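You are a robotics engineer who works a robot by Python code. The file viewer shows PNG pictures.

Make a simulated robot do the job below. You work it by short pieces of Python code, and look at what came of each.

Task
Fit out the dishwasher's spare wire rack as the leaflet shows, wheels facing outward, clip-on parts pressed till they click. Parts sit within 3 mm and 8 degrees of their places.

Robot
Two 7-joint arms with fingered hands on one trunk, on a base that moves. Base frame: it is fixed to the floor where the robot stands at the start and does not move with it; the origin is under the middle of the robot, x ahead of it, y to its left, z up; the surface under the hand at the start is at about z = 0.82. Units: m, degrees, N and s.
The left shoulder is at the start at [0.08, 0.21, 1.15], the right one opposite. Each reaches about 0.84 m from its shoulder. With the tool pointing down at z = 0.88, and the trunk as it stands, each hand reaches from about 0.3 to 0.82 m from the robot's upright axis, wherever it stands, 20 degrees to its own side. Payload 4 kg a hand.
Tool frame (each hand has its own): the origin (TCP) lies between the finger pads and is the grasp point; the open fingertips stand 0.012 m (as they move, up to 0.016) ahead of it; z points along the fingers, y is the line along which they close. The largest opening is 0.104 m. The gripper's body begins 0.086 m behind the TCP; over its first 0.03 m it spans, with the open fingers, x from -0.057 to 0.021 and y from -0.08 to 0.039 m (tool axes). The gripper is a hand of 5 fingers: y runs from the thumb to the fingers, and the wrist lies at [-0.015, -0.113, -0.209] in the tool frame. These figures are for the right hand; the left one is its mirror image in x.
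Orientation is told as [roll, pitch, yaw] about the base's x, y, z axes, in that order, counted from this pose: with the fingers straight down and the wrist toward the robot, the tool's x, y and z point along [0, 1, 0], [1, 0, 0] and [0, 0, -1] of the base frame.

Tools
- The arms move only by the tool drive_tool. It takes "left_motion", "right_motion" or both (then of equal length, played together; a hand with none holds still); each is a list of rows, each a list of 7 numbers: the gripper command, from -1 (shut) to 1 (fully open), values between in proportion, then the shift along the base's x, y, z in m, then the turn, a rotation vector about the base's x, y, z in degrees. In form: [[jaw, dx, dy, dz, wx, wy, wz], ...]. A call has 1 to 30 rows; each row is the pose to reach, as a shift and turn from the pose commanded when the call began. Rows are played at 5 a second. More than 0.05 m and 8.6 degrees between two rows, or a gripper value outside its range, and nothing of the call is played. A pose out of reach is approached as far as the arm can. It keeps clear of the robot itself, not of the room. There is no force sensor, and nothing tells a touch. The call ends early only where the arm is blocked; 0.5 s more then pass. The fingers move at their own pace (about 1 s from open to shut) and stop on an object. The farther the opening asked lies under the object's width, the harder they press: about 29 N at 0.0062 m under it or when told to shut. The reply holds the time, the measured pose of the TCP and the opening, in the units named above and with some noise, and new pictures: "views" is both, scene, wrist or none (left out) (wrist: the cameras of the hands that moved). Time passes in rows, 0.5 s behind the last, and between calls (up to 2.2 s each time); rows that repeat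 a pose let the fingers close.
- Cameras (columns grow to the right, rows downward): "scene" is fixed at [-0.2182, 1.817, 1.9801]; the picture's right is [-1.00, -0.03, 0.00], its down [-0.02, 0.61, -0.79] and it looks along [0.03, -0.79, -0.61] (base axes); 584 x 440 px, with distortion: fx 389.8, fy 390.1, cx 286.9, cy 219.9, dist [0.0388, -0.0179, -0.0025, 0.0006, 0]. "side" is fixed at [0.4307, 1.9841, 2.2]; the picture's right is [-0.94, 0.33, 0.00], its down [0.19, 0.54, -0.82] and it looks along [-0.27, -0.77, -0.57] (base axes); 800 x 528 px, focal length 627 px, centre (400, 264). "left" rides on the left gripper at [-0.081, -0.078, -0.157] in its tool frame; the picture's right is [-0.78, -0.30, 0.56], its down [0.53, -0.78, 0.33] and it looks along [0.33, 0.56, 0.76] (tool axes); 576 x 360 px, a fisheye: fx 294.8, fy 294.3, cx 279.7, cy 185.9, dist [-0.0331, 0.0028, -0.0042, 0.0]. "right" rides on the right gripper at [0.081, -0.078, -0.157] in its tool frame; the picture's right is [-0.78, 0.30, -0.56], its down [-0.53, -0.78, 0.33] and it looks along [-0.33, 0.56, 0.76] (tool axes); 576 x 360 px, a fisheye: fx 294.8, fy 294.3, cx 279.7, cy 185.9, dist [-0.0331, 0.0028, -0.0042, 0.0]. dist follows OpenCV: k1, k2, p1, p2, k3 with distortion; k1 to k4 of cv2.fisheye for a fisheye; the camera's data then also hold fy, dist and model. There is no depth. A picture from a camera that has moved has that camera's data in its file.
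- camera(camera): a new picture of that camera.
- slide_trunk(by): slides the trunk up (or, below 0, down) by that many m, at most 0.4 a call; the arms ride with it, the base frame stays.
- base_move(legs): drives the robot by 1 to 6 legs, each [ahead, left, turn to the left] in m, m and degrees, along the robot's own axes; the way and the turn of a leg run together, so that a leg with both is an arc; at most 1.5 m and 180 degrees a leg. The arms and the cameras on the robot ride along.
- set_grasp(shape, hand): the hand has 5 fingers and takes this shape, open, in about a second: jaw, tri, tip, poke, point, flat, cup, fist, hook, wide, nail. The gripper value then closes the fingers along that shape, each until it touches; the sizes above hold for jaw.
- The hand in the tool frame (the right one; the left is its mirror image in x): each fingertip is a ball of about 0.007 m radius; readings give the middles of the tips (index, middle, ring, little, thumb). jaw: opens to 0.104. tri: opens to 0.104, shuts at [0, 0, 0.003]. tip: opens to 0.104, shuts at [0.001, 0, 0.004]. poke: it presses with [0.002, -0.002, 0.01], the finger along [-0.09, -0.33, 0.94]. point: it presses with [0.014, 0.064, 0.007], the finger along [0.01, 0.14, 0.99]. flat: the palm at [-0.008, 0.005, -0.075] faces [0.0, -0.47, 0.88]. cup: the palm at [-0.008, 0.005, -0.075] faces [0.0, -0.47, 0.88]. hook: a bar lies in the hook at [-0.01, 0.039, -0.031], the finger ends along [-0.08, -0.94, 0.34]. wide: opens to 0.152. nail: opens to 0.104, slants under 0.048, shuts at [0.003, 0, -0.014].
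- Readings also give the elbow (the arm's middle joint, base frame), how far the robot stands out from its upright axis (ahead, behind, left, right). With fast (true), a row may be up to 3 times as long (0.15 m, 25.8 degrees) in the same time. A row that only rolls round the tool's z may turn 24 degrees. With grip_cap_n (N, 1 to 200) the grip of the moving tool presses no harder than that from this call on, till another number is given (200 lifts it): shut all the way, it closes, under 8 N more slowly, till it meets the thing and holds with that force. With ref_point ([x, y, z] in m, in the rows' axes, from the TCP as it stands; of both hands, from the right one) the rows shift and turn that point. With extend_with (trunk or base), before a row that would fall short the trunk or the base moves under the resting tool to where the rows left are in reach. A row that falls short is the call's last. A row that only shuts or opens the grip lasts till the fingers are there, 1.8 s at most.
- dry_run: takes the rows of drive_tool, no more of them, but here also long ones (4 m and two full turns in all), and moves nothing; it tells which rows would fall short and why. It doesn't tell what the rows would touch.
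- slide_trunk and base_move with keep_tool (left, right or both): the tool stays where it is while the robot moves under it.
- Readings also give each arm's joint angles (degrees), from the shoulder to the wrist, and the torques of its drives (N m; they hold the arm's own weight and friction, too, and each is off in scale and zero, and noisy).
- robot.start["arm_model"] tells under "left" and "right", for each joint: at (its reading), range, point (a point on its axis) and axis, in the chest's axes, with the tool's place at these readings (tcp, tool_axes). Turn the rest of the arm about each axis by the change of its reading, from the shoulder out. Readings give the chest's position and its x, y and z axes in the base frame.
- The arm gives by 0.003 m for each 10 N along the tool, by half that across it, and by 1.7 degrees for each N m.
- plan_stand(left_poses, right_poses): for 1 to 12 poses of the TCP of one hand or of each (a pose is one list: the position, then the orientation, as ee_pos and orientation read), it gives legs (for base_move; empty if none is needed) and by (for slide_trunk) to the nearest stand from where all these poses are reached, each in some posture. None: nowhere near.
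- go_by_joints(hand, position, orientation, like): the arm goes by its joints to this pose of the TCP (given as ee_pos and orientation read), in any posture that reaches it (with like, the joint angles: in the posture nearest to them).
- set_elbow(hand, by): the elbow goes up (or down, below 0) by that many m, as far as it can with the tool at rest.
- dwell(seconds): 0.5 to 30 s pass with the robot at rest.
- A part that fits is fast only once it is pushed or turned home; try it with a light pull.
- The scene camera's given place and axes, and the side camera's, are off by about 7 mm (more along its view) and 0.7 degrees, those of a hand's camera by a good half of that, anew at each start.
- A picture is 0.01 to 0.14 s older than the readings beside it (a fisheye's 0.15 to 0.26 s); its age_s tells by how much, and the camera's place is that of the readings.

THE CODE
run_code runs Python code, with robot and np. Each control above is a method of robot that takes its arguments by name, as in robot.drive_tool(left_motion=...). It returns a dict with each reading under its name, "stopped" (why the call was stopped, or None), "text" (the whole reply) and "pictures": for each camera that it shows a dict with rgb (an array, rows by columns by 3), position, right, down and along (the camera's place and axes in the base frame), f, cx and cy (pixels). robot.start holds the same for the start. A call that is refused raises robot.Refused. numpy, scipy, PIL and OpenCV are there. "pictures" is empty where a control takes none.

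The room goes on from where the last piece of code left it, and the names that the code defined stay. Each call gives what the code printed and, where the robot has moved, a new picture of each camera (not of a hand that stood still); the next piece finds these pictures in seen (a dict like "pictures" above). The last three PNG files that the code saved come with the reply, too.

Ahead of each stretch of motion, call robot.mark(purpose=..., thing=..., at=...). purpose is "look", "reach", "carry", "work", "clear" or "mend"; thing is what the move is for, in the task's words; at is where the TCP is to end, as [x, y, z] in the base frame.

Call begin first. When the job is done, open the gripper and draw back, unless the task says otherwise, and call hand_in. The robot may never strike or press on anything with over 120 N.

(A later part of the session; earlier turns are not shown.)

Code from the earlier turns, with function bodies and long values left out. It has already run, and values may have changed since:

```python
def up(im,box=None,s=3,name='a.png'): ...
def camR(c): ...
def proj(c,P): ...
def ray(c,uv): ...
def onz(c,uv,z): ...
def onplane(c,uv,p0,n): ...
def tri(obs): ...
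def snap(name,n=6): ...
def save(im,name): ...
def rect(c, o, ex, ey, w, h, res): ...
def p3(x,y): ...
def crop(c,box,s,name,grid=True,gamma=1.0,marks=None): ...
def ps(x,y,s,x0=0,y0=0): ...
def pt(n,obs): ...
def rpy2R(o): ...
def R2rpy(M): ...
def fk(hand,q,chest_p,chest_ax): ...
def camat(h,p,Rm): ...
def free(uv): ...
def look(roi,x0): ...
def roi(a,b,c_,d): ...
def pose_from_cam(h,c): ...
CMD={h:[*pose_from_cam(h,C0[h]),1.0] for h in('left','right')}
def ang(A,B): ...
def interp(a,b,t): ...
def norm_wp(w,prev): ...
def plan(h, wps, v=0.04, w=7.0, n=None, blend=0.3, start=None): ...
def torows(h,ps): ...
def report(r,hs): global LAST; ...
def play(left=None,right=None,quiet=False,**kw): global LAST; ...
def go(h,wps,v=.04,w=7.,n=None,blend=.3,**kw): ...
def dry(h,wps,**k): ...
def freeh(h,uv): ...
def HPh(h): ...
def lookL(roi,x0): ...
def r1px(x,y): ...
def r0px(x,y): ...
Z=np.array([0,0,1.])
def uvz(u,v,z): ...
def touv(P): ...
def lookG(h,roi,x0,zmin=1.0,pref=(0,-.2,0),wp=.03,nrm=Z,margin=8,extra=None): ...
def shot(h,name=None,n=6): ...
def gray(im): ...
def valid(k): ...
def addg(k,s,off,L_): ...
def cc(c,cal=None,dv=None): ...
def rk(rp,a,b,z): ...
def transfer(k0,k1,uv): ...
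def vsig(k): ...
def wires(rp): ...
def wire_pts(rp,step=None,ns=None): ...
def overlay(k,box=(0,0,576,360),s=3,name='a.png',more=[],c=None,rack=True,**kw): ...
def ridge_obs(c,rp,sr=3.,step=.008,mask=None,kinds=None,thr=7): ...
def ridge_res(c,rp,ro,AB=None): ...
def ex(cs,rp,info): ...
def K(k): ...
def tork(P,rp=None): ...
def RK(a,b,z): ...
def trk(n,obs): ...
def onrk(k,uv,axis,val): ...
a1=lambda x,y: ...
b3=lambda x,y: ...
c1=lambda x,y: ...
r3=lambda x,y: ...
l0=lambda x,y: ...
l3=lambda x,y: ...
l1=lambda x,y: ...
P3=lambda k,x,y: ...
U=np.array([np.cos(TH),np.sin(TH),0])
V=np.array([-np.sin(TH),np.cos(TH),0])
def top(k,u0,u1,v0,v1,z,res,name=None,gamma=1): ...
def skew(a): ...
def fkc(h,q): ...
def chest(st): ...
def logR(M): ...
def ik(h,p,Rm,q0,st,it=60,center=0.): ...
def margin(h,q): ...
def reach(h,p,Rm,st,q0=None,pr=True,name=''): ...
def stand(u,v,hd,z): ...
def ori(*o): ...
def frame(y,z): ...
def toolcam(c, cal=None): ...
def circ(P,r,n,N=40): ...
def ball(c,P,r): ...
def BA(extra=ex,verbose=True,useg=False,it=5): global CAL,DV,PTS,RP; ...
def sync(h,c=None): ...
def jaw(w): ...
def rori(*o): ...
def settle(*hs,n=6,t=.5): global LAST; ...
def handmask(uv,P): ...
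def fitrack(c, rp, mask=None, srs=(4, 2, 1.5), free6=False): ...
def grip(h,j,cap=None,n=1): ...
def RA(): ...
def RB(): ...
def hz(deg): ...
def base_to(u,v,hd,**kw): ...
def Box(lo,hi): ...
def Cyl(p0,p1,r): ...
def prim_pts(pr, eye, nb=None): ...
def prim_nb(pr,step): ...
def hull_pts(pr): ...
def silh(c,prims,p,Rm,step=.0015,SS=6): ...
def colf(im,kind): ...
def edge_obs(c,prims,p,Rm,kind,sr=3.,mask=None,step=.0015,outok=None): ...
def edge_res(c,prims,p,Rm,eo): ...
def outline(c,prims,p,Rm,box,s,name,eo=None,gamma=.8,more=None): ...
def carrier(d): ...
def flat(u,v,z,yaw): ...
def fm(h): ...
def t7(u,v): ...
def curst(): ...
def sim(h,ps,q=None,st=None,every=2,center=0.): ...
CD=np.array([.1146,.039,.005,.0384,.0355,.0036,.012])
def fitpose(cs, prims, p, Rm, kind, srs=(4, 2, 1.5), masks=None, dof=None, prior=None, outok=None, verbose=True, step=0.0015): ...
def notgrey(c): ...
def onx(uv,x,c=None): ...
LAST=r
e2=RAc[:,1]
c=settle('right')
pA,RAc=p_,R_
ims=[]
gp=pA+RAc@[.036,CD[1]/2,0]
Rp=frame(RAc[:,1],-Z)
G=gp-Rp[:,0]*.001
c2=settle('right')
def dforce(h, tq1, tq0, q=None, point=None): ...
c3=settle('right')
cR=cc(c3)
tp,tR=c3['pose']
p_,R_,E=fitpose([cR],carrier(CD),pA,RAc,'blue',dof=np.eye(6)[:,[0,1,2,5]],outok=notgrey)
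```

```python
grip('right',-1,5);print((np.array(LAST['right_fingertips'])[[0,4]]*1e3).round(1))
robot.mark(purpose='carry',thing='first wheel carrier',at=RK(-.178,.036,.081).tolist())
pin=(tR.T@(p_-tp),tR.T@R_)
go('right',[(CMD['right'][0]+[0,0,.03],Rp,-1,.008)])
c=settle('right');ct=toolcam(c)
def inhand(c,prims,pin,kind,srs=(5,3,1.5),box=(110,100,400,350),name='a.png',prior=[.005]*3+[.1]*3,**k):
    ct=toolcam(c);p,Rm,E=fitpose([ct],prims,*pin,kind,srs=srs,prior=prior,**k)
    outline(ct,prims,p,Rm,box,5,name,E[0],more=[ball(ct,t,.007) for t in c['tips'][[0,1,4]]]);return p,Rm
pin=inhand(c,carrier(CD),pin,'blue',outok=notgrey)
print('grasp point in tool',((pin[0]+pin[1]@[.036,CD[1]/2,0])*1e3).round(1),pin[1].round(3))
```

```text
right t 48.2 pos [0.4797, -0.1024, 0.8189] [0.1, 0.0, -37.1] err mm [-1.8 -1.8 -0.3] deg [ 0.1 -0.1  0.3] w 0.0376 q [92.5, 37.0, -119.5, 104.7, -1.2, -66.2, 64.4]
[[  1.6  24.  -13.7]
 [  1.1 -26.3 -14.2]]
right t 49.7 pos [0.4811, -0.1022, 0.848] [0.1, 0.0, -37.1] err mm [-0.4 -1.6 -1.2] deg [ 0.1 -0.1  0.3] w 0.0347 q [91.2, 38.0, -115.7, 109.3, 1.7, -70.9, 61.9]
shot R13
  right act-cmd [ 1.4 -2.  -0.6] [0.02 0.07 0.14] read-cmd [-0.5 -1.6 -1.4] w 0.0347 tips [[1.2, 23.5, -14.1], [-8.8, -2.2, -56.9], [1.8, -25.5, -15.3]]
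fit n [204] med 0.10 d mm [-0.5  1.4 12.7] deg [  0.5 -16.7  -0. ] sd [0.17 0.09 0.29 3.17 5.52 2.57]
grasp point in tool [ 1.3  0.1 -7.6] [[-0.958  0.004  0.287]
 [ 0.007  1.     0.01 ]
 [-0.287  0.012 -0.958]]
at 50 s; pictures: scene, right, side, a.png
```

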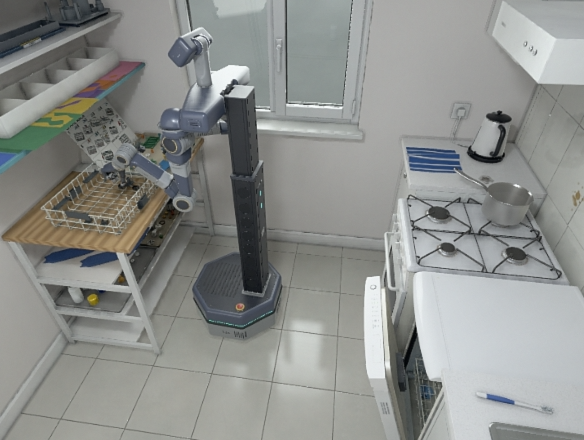

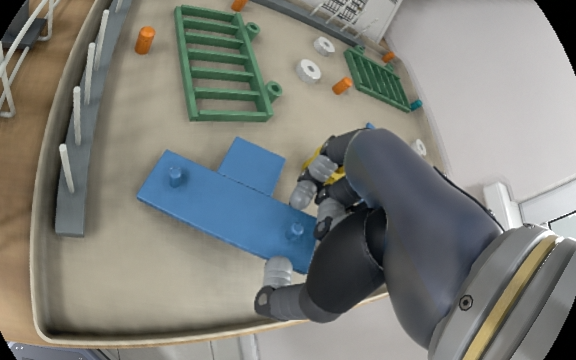

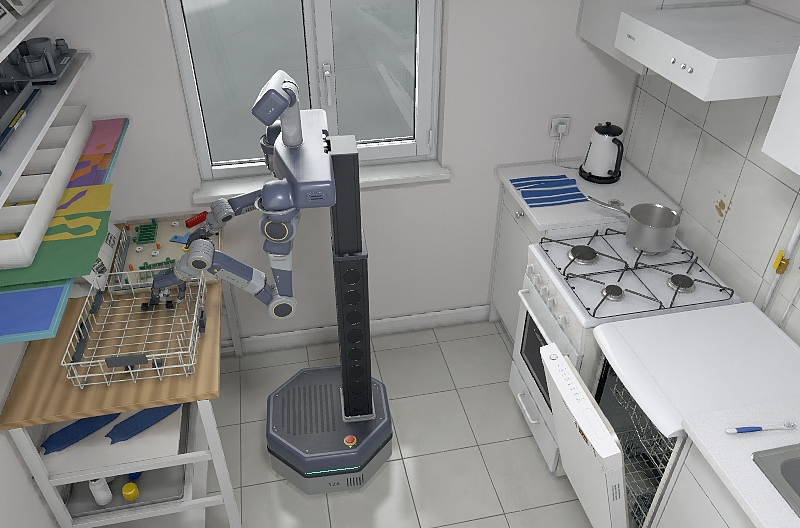

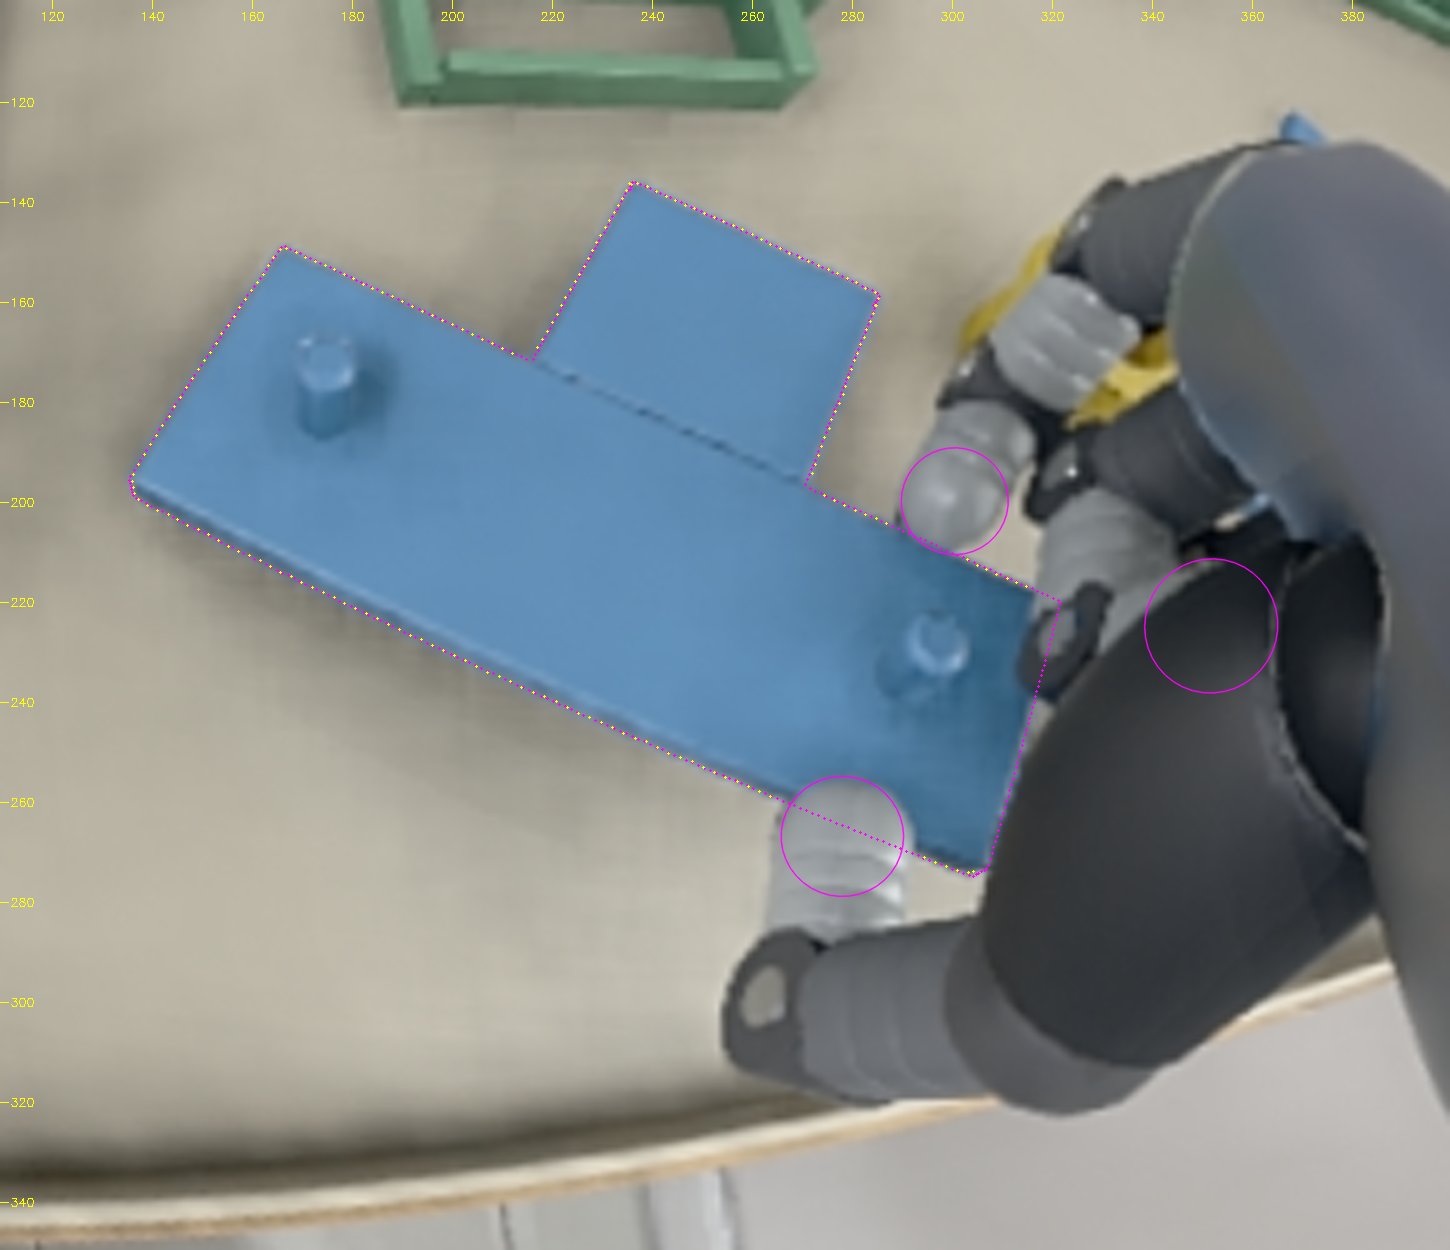

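```python
robot.mark(purpose='mend',thing='first wheel carrier (pivoted in the pinch)',at=(CMD['right'][0]-[0,0,.03]).tolist())
go('right',[(CMD['right'][0]-[0,0,.029],Rp,-1,.008)],quiet=True)
grip('right',-1,16);print((np.array(LAST['right_fingertips'])[[0,4]]*1e3).round(1))
c=settle('right')
pin0=(tR.T@(p_-tp),tR.T@R_)
pin=inhand(c,carrier(CD),pin0,'blue',outok=notgrey)
print('grasp point in tool',((pin[0]+pin[1]@[.036,CD[1]/2,0])*1e3).round(1),pin[1].round(3))
```

```text
right t 52.4 pos [0.4806, -0.1019, 0.82] [0.2, 0.0, -37.1] err mm [-0.9 -1.3 -0.2] deg [ 0.2 -0.1  0.3] w 0.0342 q [92.6, 36.9, -119.3, 105.1, -1.1, -66.5, 64.0]
[[  1.2  23.5 -14.1]
 [  1.8 -25.5 -15.3]]
shot R14
  right act-cmd [-0.6 -1.2  1.3] [0.05 0.   0.28] read-cmd [-0.8 -1.2 -0.1] w 0.0337 tips [[1.2, 23.5, -14.1], [-8.3, -2.0, -58.4], [1.8, -25.5, -15.3]]
fit n [214] med 0.07 d mm [1.  1.1 2. ] deg [ 0.1 -0.3  0. ] sd [0.09 0.09 0.24 2.6  3.45 1.75]
grasp point in tool [ 1.3 -0.4 -8.2] [[-1.     0.005  0.004]
 [ 0.005  1.     0.005]
 [-0.004  0.005 -1.   ]]
at 53 s; pictures: scene, right, side, a.png
```

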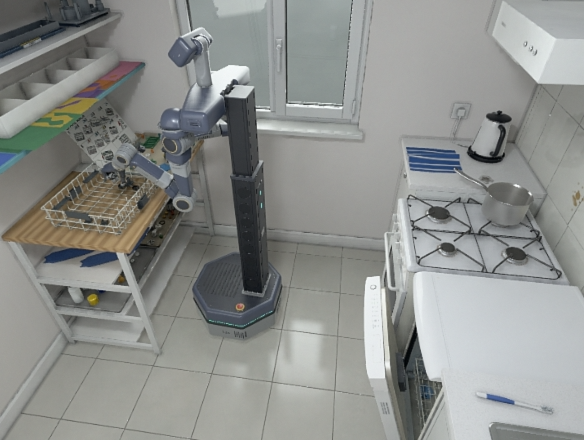

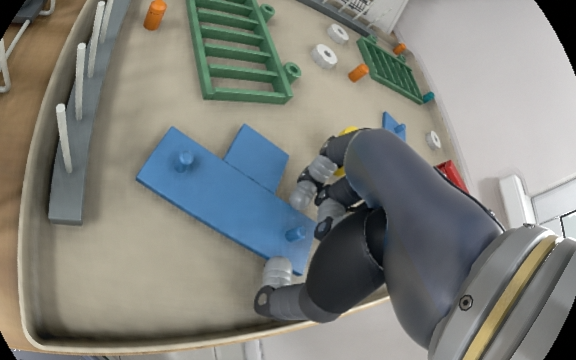

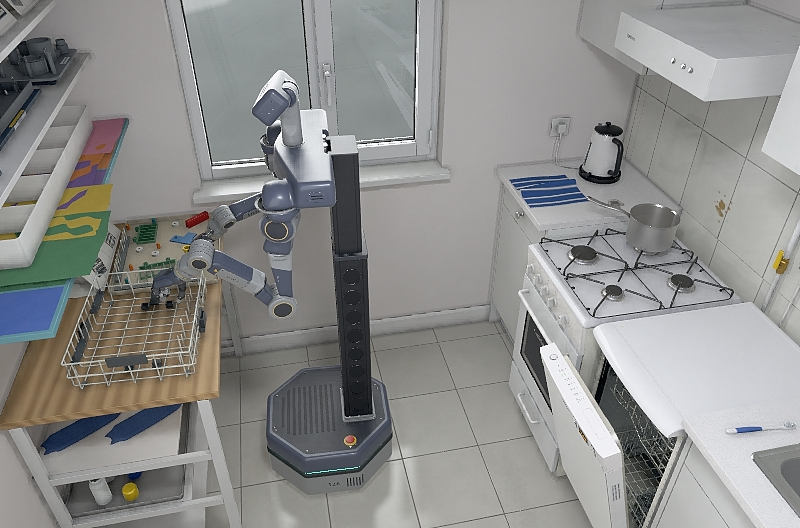

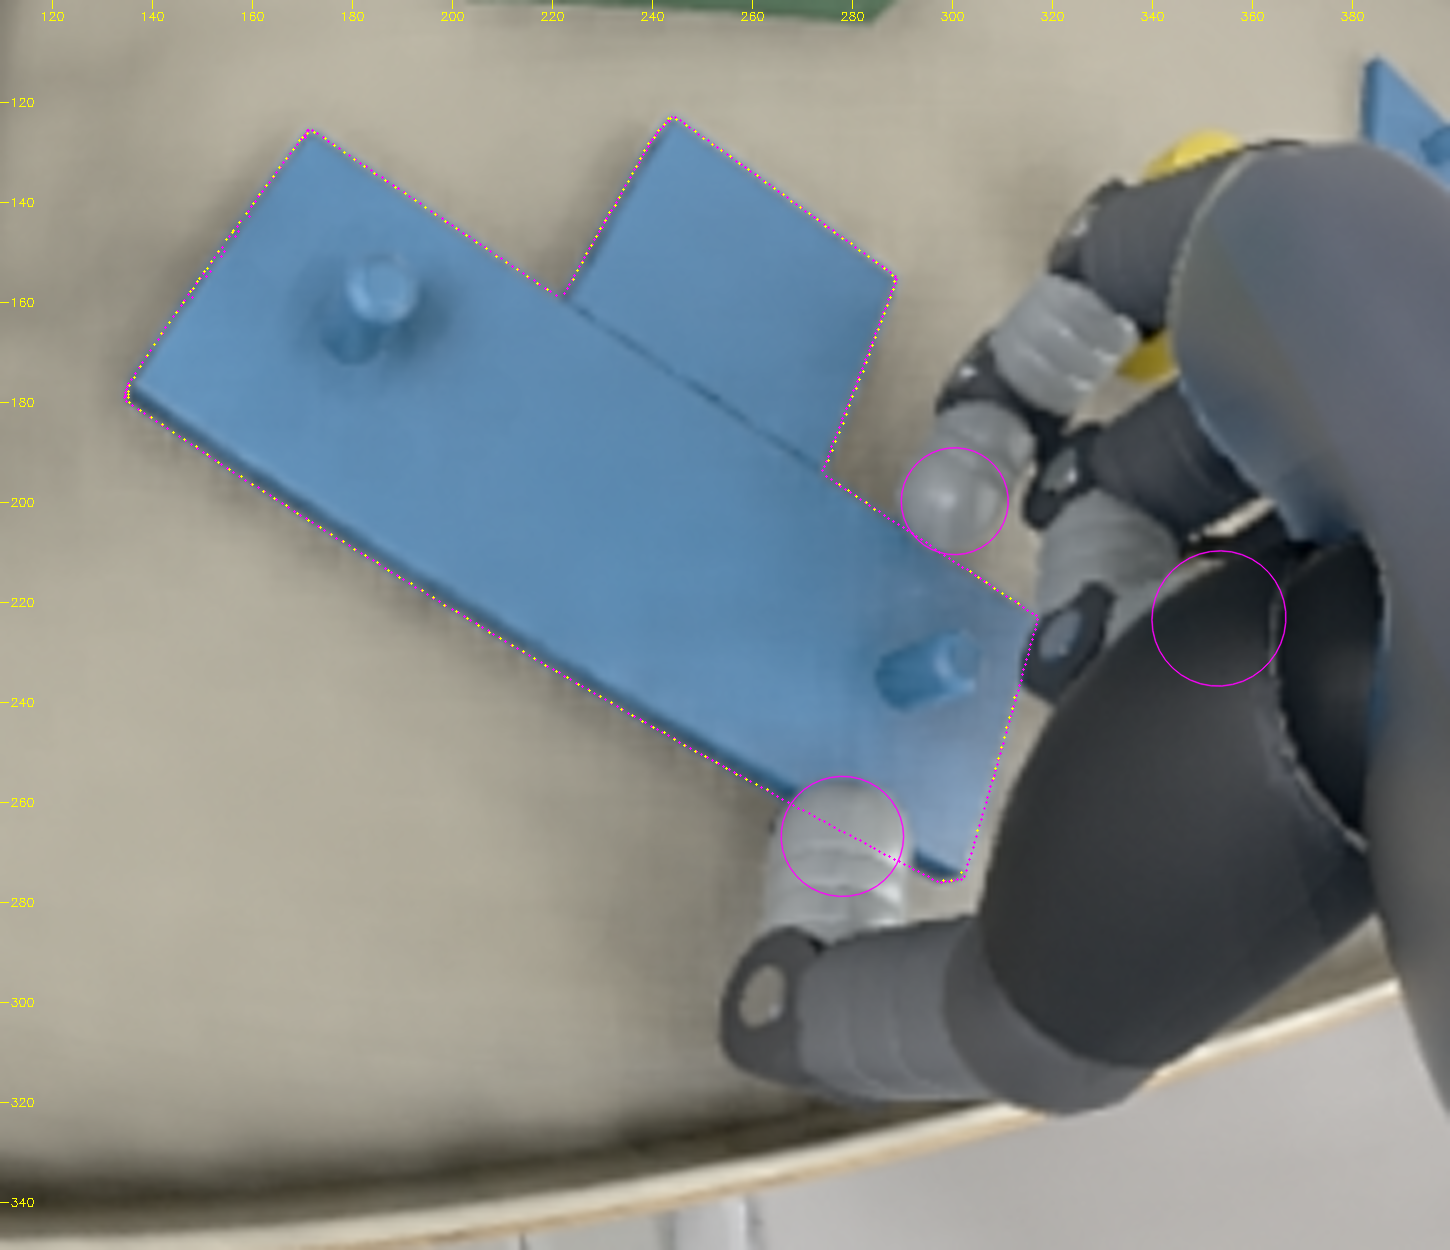

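```python
robot.mark(purpose='carry',thing='first wheel carrier',at=RK(-.178,.036,.081).tolist())
go('right',[(CMD['right'][0]+[0,0,.035],Rp,-1,.008)],quiet=True)
c=settle('right')
pin=inhand(c,carrier(CD),pin,'blue',outok=notgrey)
print('grasp point in tool',((pin[0]+pin[1]@[.036,CD[1]/2,0])*1e3).round(1),pin[1].round(3))
```

```text
shot R15
  right act-cmd [-1.3 -2.1 -0.5] [0.09 0.02 0.15] read-cmd [-0.6 -2.3 -0.3] w 0.0324 tips [[2.2, 23.4, -13.1], [-8.3, -2.0, -58.4], [2.0, -25.9, -14.0]]
fit n [228] med 0.12 d mm [-1.4  0.3 14.3] deg [  0.  -20.1   1.2] sd [0.19 0.09 0.25 2.92 5.61 2.71]
grasp point in tool [ 1.7 -0.8 -6.3] [[-0.938 -0.017  0.347]
 [-0.015  1.     0.009]
 [-0.347  0.004 -0.938]]
at 55 s; pictures: scene, right, side, a.png
```

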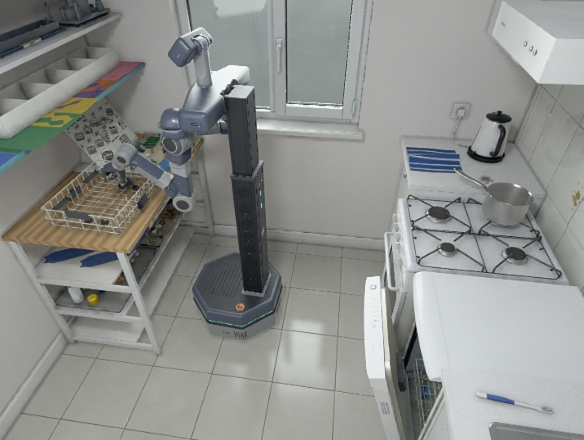

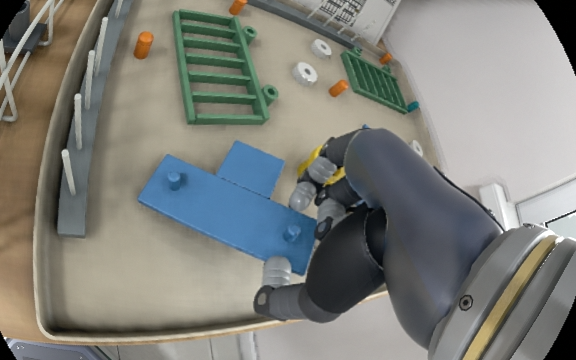

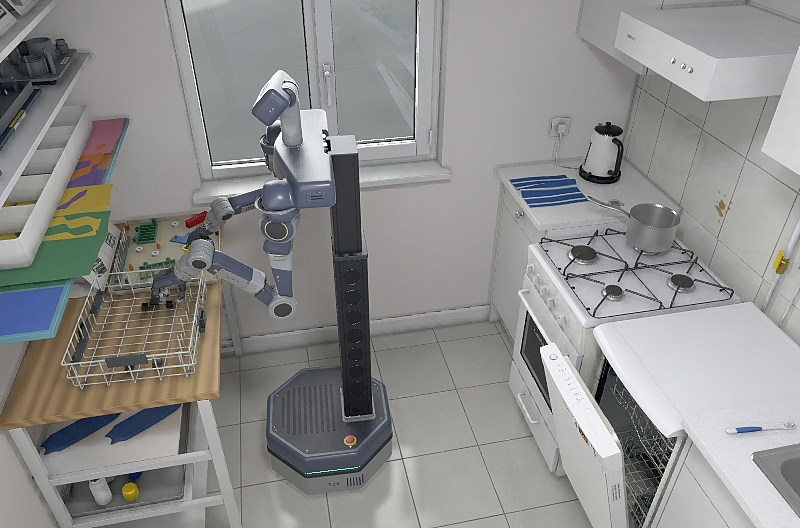

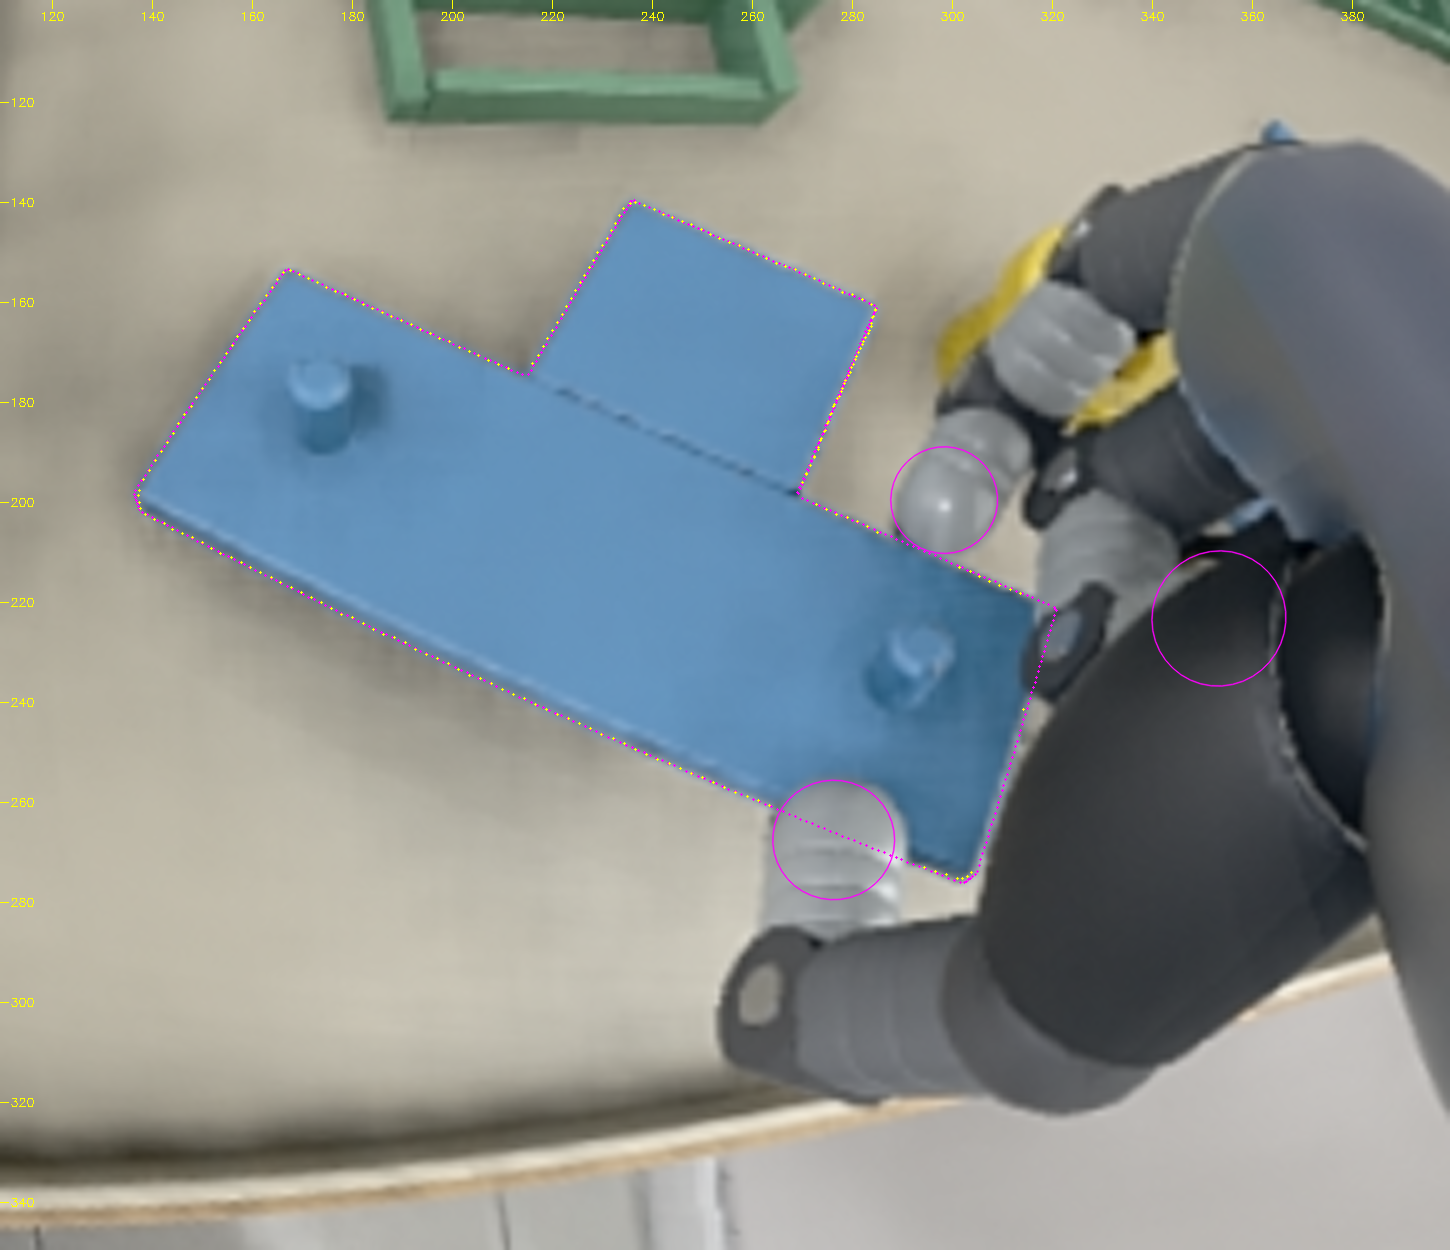

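```python
robot.mark(purpose='mend',thing='first wheel carrier (pivots in the nail pinch): take it by its axle',at=(pA+RAc@[.04,.02,.0145]).tolist())
p0=CMD['right'][0].copy()
go('right',[(p0-[0,0,.033],Rp,-1,.01)],quiet=True)
grip('right',jaw(.047),quiet=True) if False else play(right=[[CMD['right'][0],Rp,jaw(.047)]],quiet=True)
go('right',[(p0+[0,0,.015],Rp,jaw(.047),.02)],quiet=True)
r=robot.set_grasp(shape='tri',hand='right');CMD['right'][2]=1;LAST=r
Rp=frame(RAc[:,1]*np.cos(np.radians(10))+np.cross(RAc[:,1],Z)*np.sin(np.radians(10)),-Z)
go('right',[(pA+RAc@[.04,.02,.032],Rp,jaw(.018),.015)],n=5)
c=settle('right');cR=cc(c);tp,tR=c['pose']
pA,RAc,E=fitpose([cR],carrier(CD),pA,RAc,'blue',dof=np.eye(6)[:,[0,1,2,5]],outok=notgrey,srs=(6,3,1.5))
print('axle in tool',((pA+RAc@[.04,CD[1]/2,0]-tp)@tR*1e3).round(1))
outline(cR,carrier(CD),pA,RAc,(130,130,370,340),5,'a.png',E[0],more=[ball(cR,tp+tR@t,.007) for t in c['tips'][[0,1,4]]]+[circ(pA+RAc@[s*.04,.02,h],.0036,Z) for s in(-1,1) for h in(0,.0135)])
```

```text
right t 61.6 pos [0.4796, -0.1065, 0.8602] [-0.3, 0.2, -47.3] err mm [-1.1 -2.7 -0.7] deg [-0.1  0.4  0.1] w 0.0239 q [88.7, 32.8, -111.1, 110.0, -3.1, -80.6, 66.6]
shot R16
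  right act-cmd [ 0.  -3.4 -0.1] [0.04 0.28 0.15] read-cmd [-1.  -2.7 -0.7] w 0.0191 tips [[7.6, 13.8, 2.8], [-8.8, 14.7, 3.9], [0.9, -15.0, 2.4]]
fit n [257] med 0.12 d mm [-1.9  0.5  0.8] deg [ 0.   0.  -0.5] sd [0.05 0.06 0.14 0.88]
axle in tool [ 1.  -4.6 31.1]
at 62 s; pictures: scene, right, side, a.png
```

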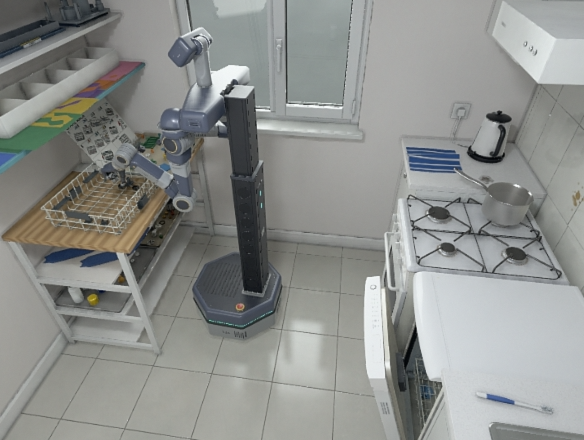

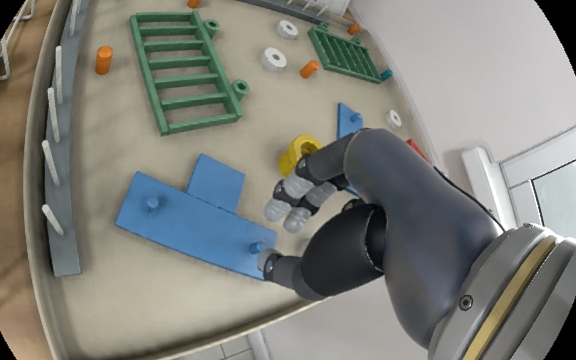

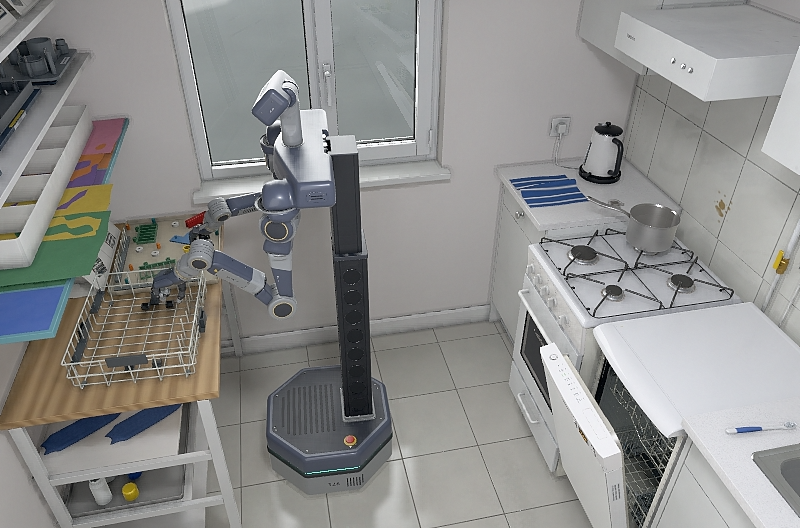

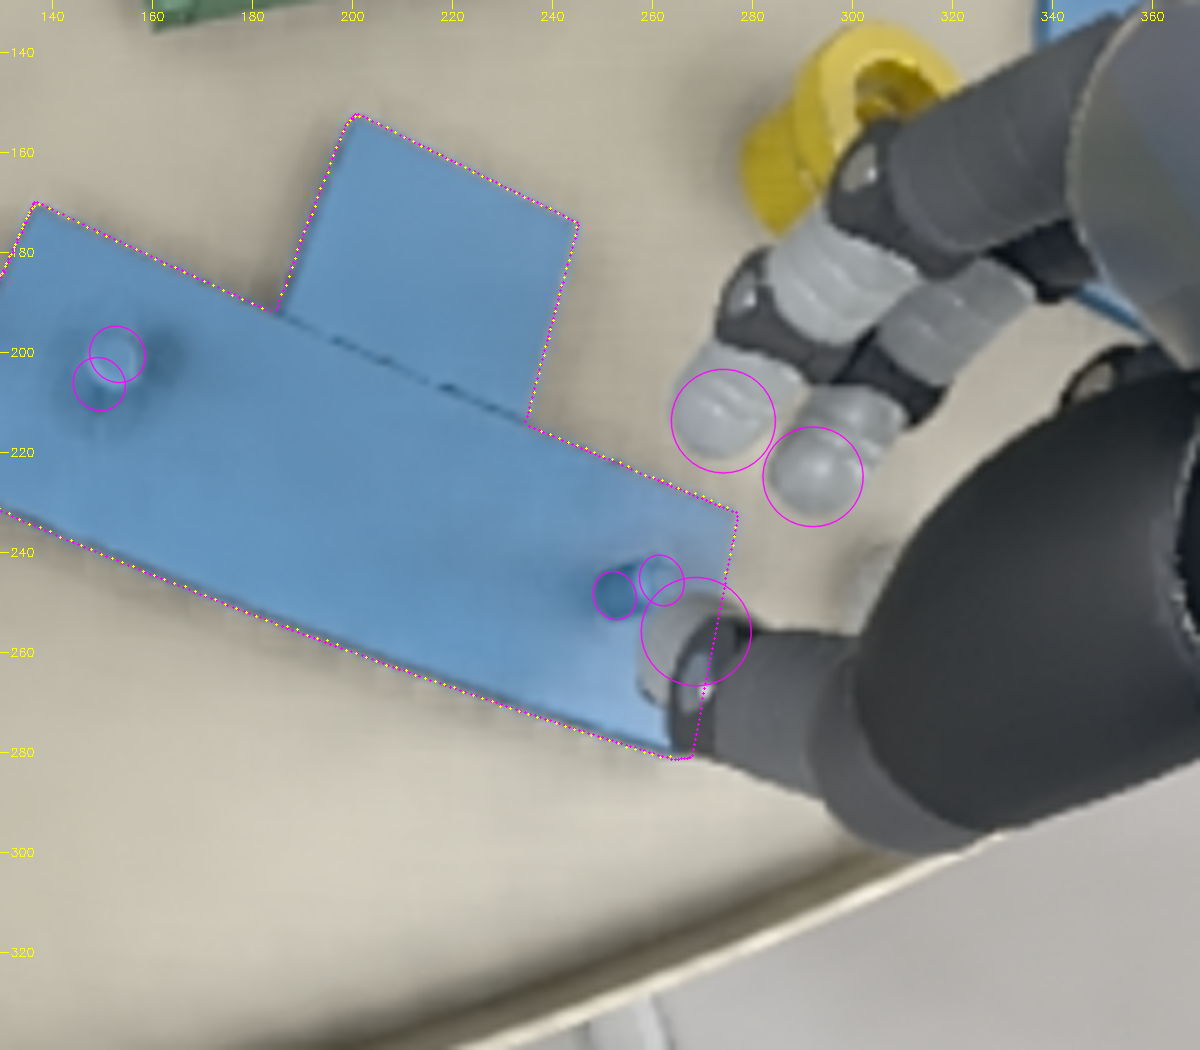

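```python
def rel(h,d_tool,Rm=None): return CMD[h][0]+(CMD[h][1] if Rm is None else Rm)@np.asarray(d_tool)
cur=(pA+RAc@[.04,CD[1]/2,0]-tp)@tR;d=cur-[0,.002,.0143]
go('right',[(rel('right',[d[0],d[1],.003]),None,None,.006),(rel('right',d),None,None,.005)],quiet=True)
c=settle('right');cR=cc(c);tp,tR=c['pose']
p_,R_,E=fitpose([cR],carrier(CD),pA,RAc,'blue',dof=np.eye(6)[:,[0,1,2,5]],outok=notgrey)
cur=(p_+R_@[.04,CD[1]/2,0]-tp)@tR;print('axle in tool',(cur*1e3).round(1))
outline(cR,carrier(CD),p_,R_,(210,180,330,300),10,'a.png',E[0],more=[ball(cR,tp+tR@t,.007) for t in c['tips'][[0,1,4]]]+[circ(p_+R_@[s*.04,.02,h],.0036,Z) for s in(-1,1) for h in(0,.013)])
```

```text
shot R17
  right act-cmd [-1.3 -2.2 -0.1] [-0.01  0.26  0.21] read-cmd [-0.8 -2.2 -1.3] w 0.018 tips [[8.5, 16.3, 4.6], [-8.2, 16.1, 4.1], [0.0, -16.9, 2.9]]
fit n [216] med 0.11 d mm [-1.4  0.2 -0.2] deg [0.  0.  0.2] sd [0.05 0.06 0.15 0.96]
axle in tool [-0.7  2.7 14.6]
at 64 s; pictures: scene, right, side, a.png
```

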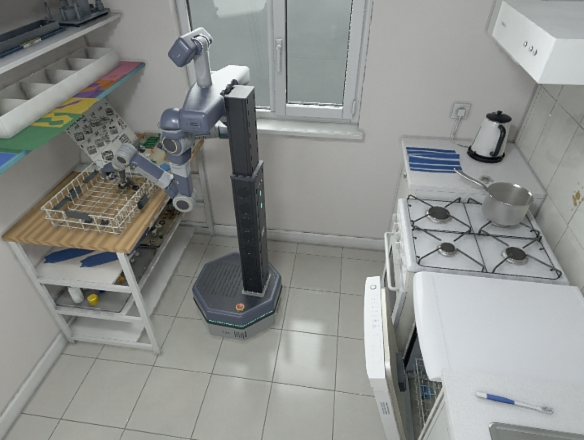

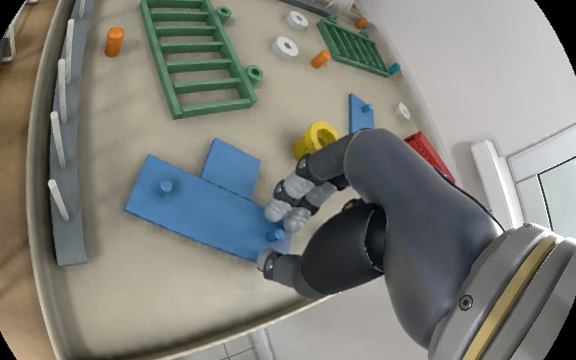

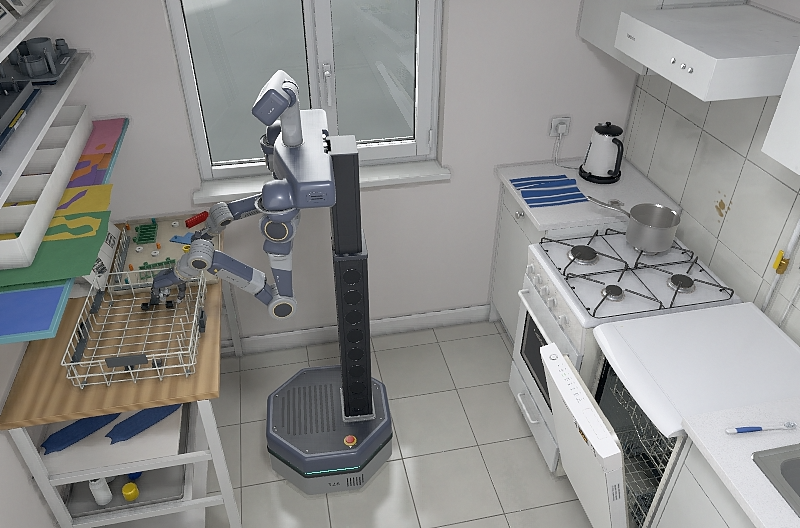

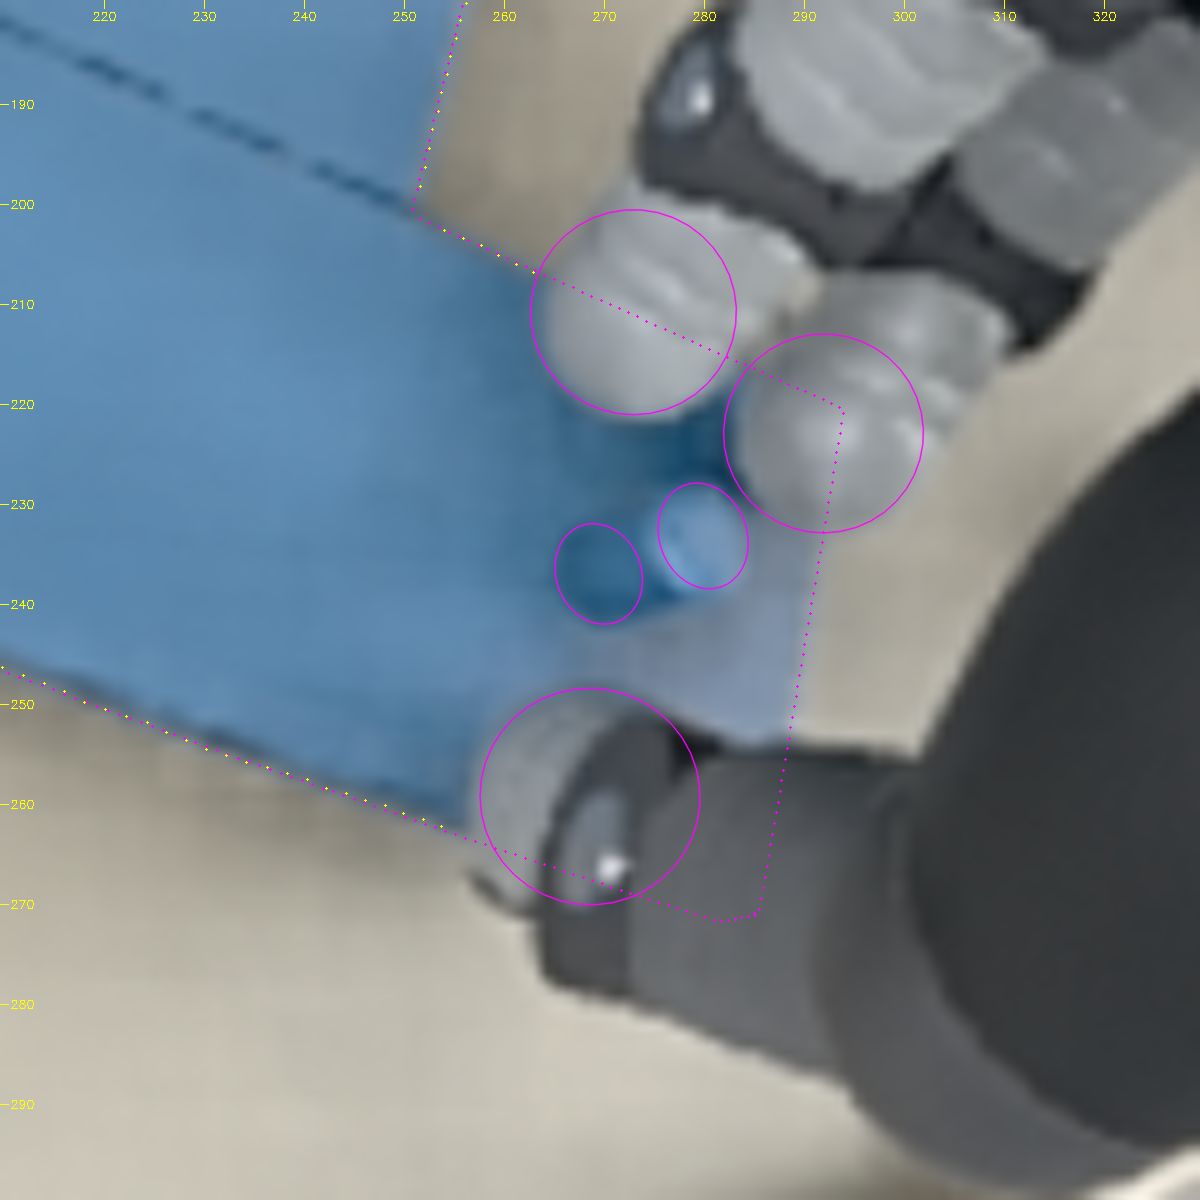

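```python
for x_ in(.004,.005,.006,.007):print(x_,onx((256.8,267),x_),onx((262,271),x_))
print('axle top',onx((279.2,233),-.0007))
crop(toolcam(c),(240,235,290,285),20,'a.png',gamma=.8)
```

```text
0.004 [  4.  -24.1   6.6] [  4.  -27.9  -2.3]
0.005 [  5.  -24.8   4.5] [  5.  -28.6  -4.3]
0.006 [  6.  -25.6   2.4] [  6.  -29.3  -6.3]
0.007 [  7.  -26.3   0.2] [  7.  -29.9  -8.3]
axle top [-0.7  3.2  2.5]
at 64 s; pictures: a.png
```

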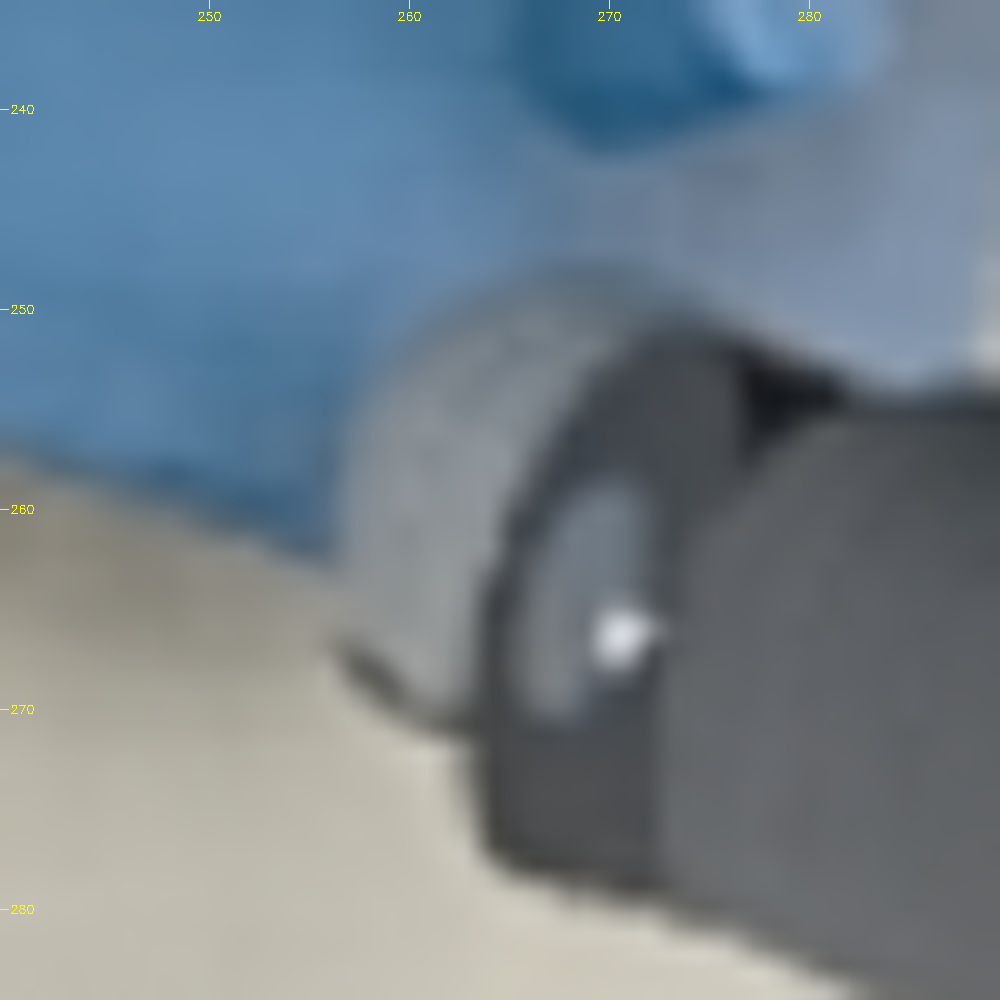

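```python
go('right',[(rel('right',[-.0005,.0005,.0012]),None,None,.002)],quiet=True)
grip('right',-1,12,);
c=settle('right');cR=cc(c);tp,tR=c['pose']
pin=inhand(c,carrier(CD),(tR.T@(p_-tp),tR.T@R_),'blue',outok=notgrey)
print('axle in tool',((pin[0]+pin[1]@[.04,CD[1]/2,0])*1e3).round(1),pin[1].round(3))
```

```text
right t 65.9 pos [0.4765, -0.0995, 0.8434] [-0.3, 0.2, -47.3] err mm [-0.4 -0.6  0.5] deg [-0.1  0.4  0.1] w 0.0 q [90.4, 32.3, -115.1, 108.2, -5.2, -78.3, 69.0]
shot R18
  right act-cmd [ 0.8  0.5 -1.2] [0.03 0.2  0.17] read-cmd [-0.5 -0.5  0.1] w 0.001 tips [[8.0, 6.7, 4.0], [-9.3, 3.1, 2.1], [-0.7, -4.4, 2.0]]
fit n [231] med 0.09 d mm [2.4 0.9 0. ] deg [ 0.7 -0.3 -0.8] sd [0.07 0.1  0.42 4.77 3.62 1.41]
axle in tool [-0.9  4.1 12.4] [[-0.984  0.178  0.003]
 [ 0.178  0.984  0.016]
 [ 0.     0.016 -1.   ]]
at 66 s; pictures: scene, right, side, a.png
```

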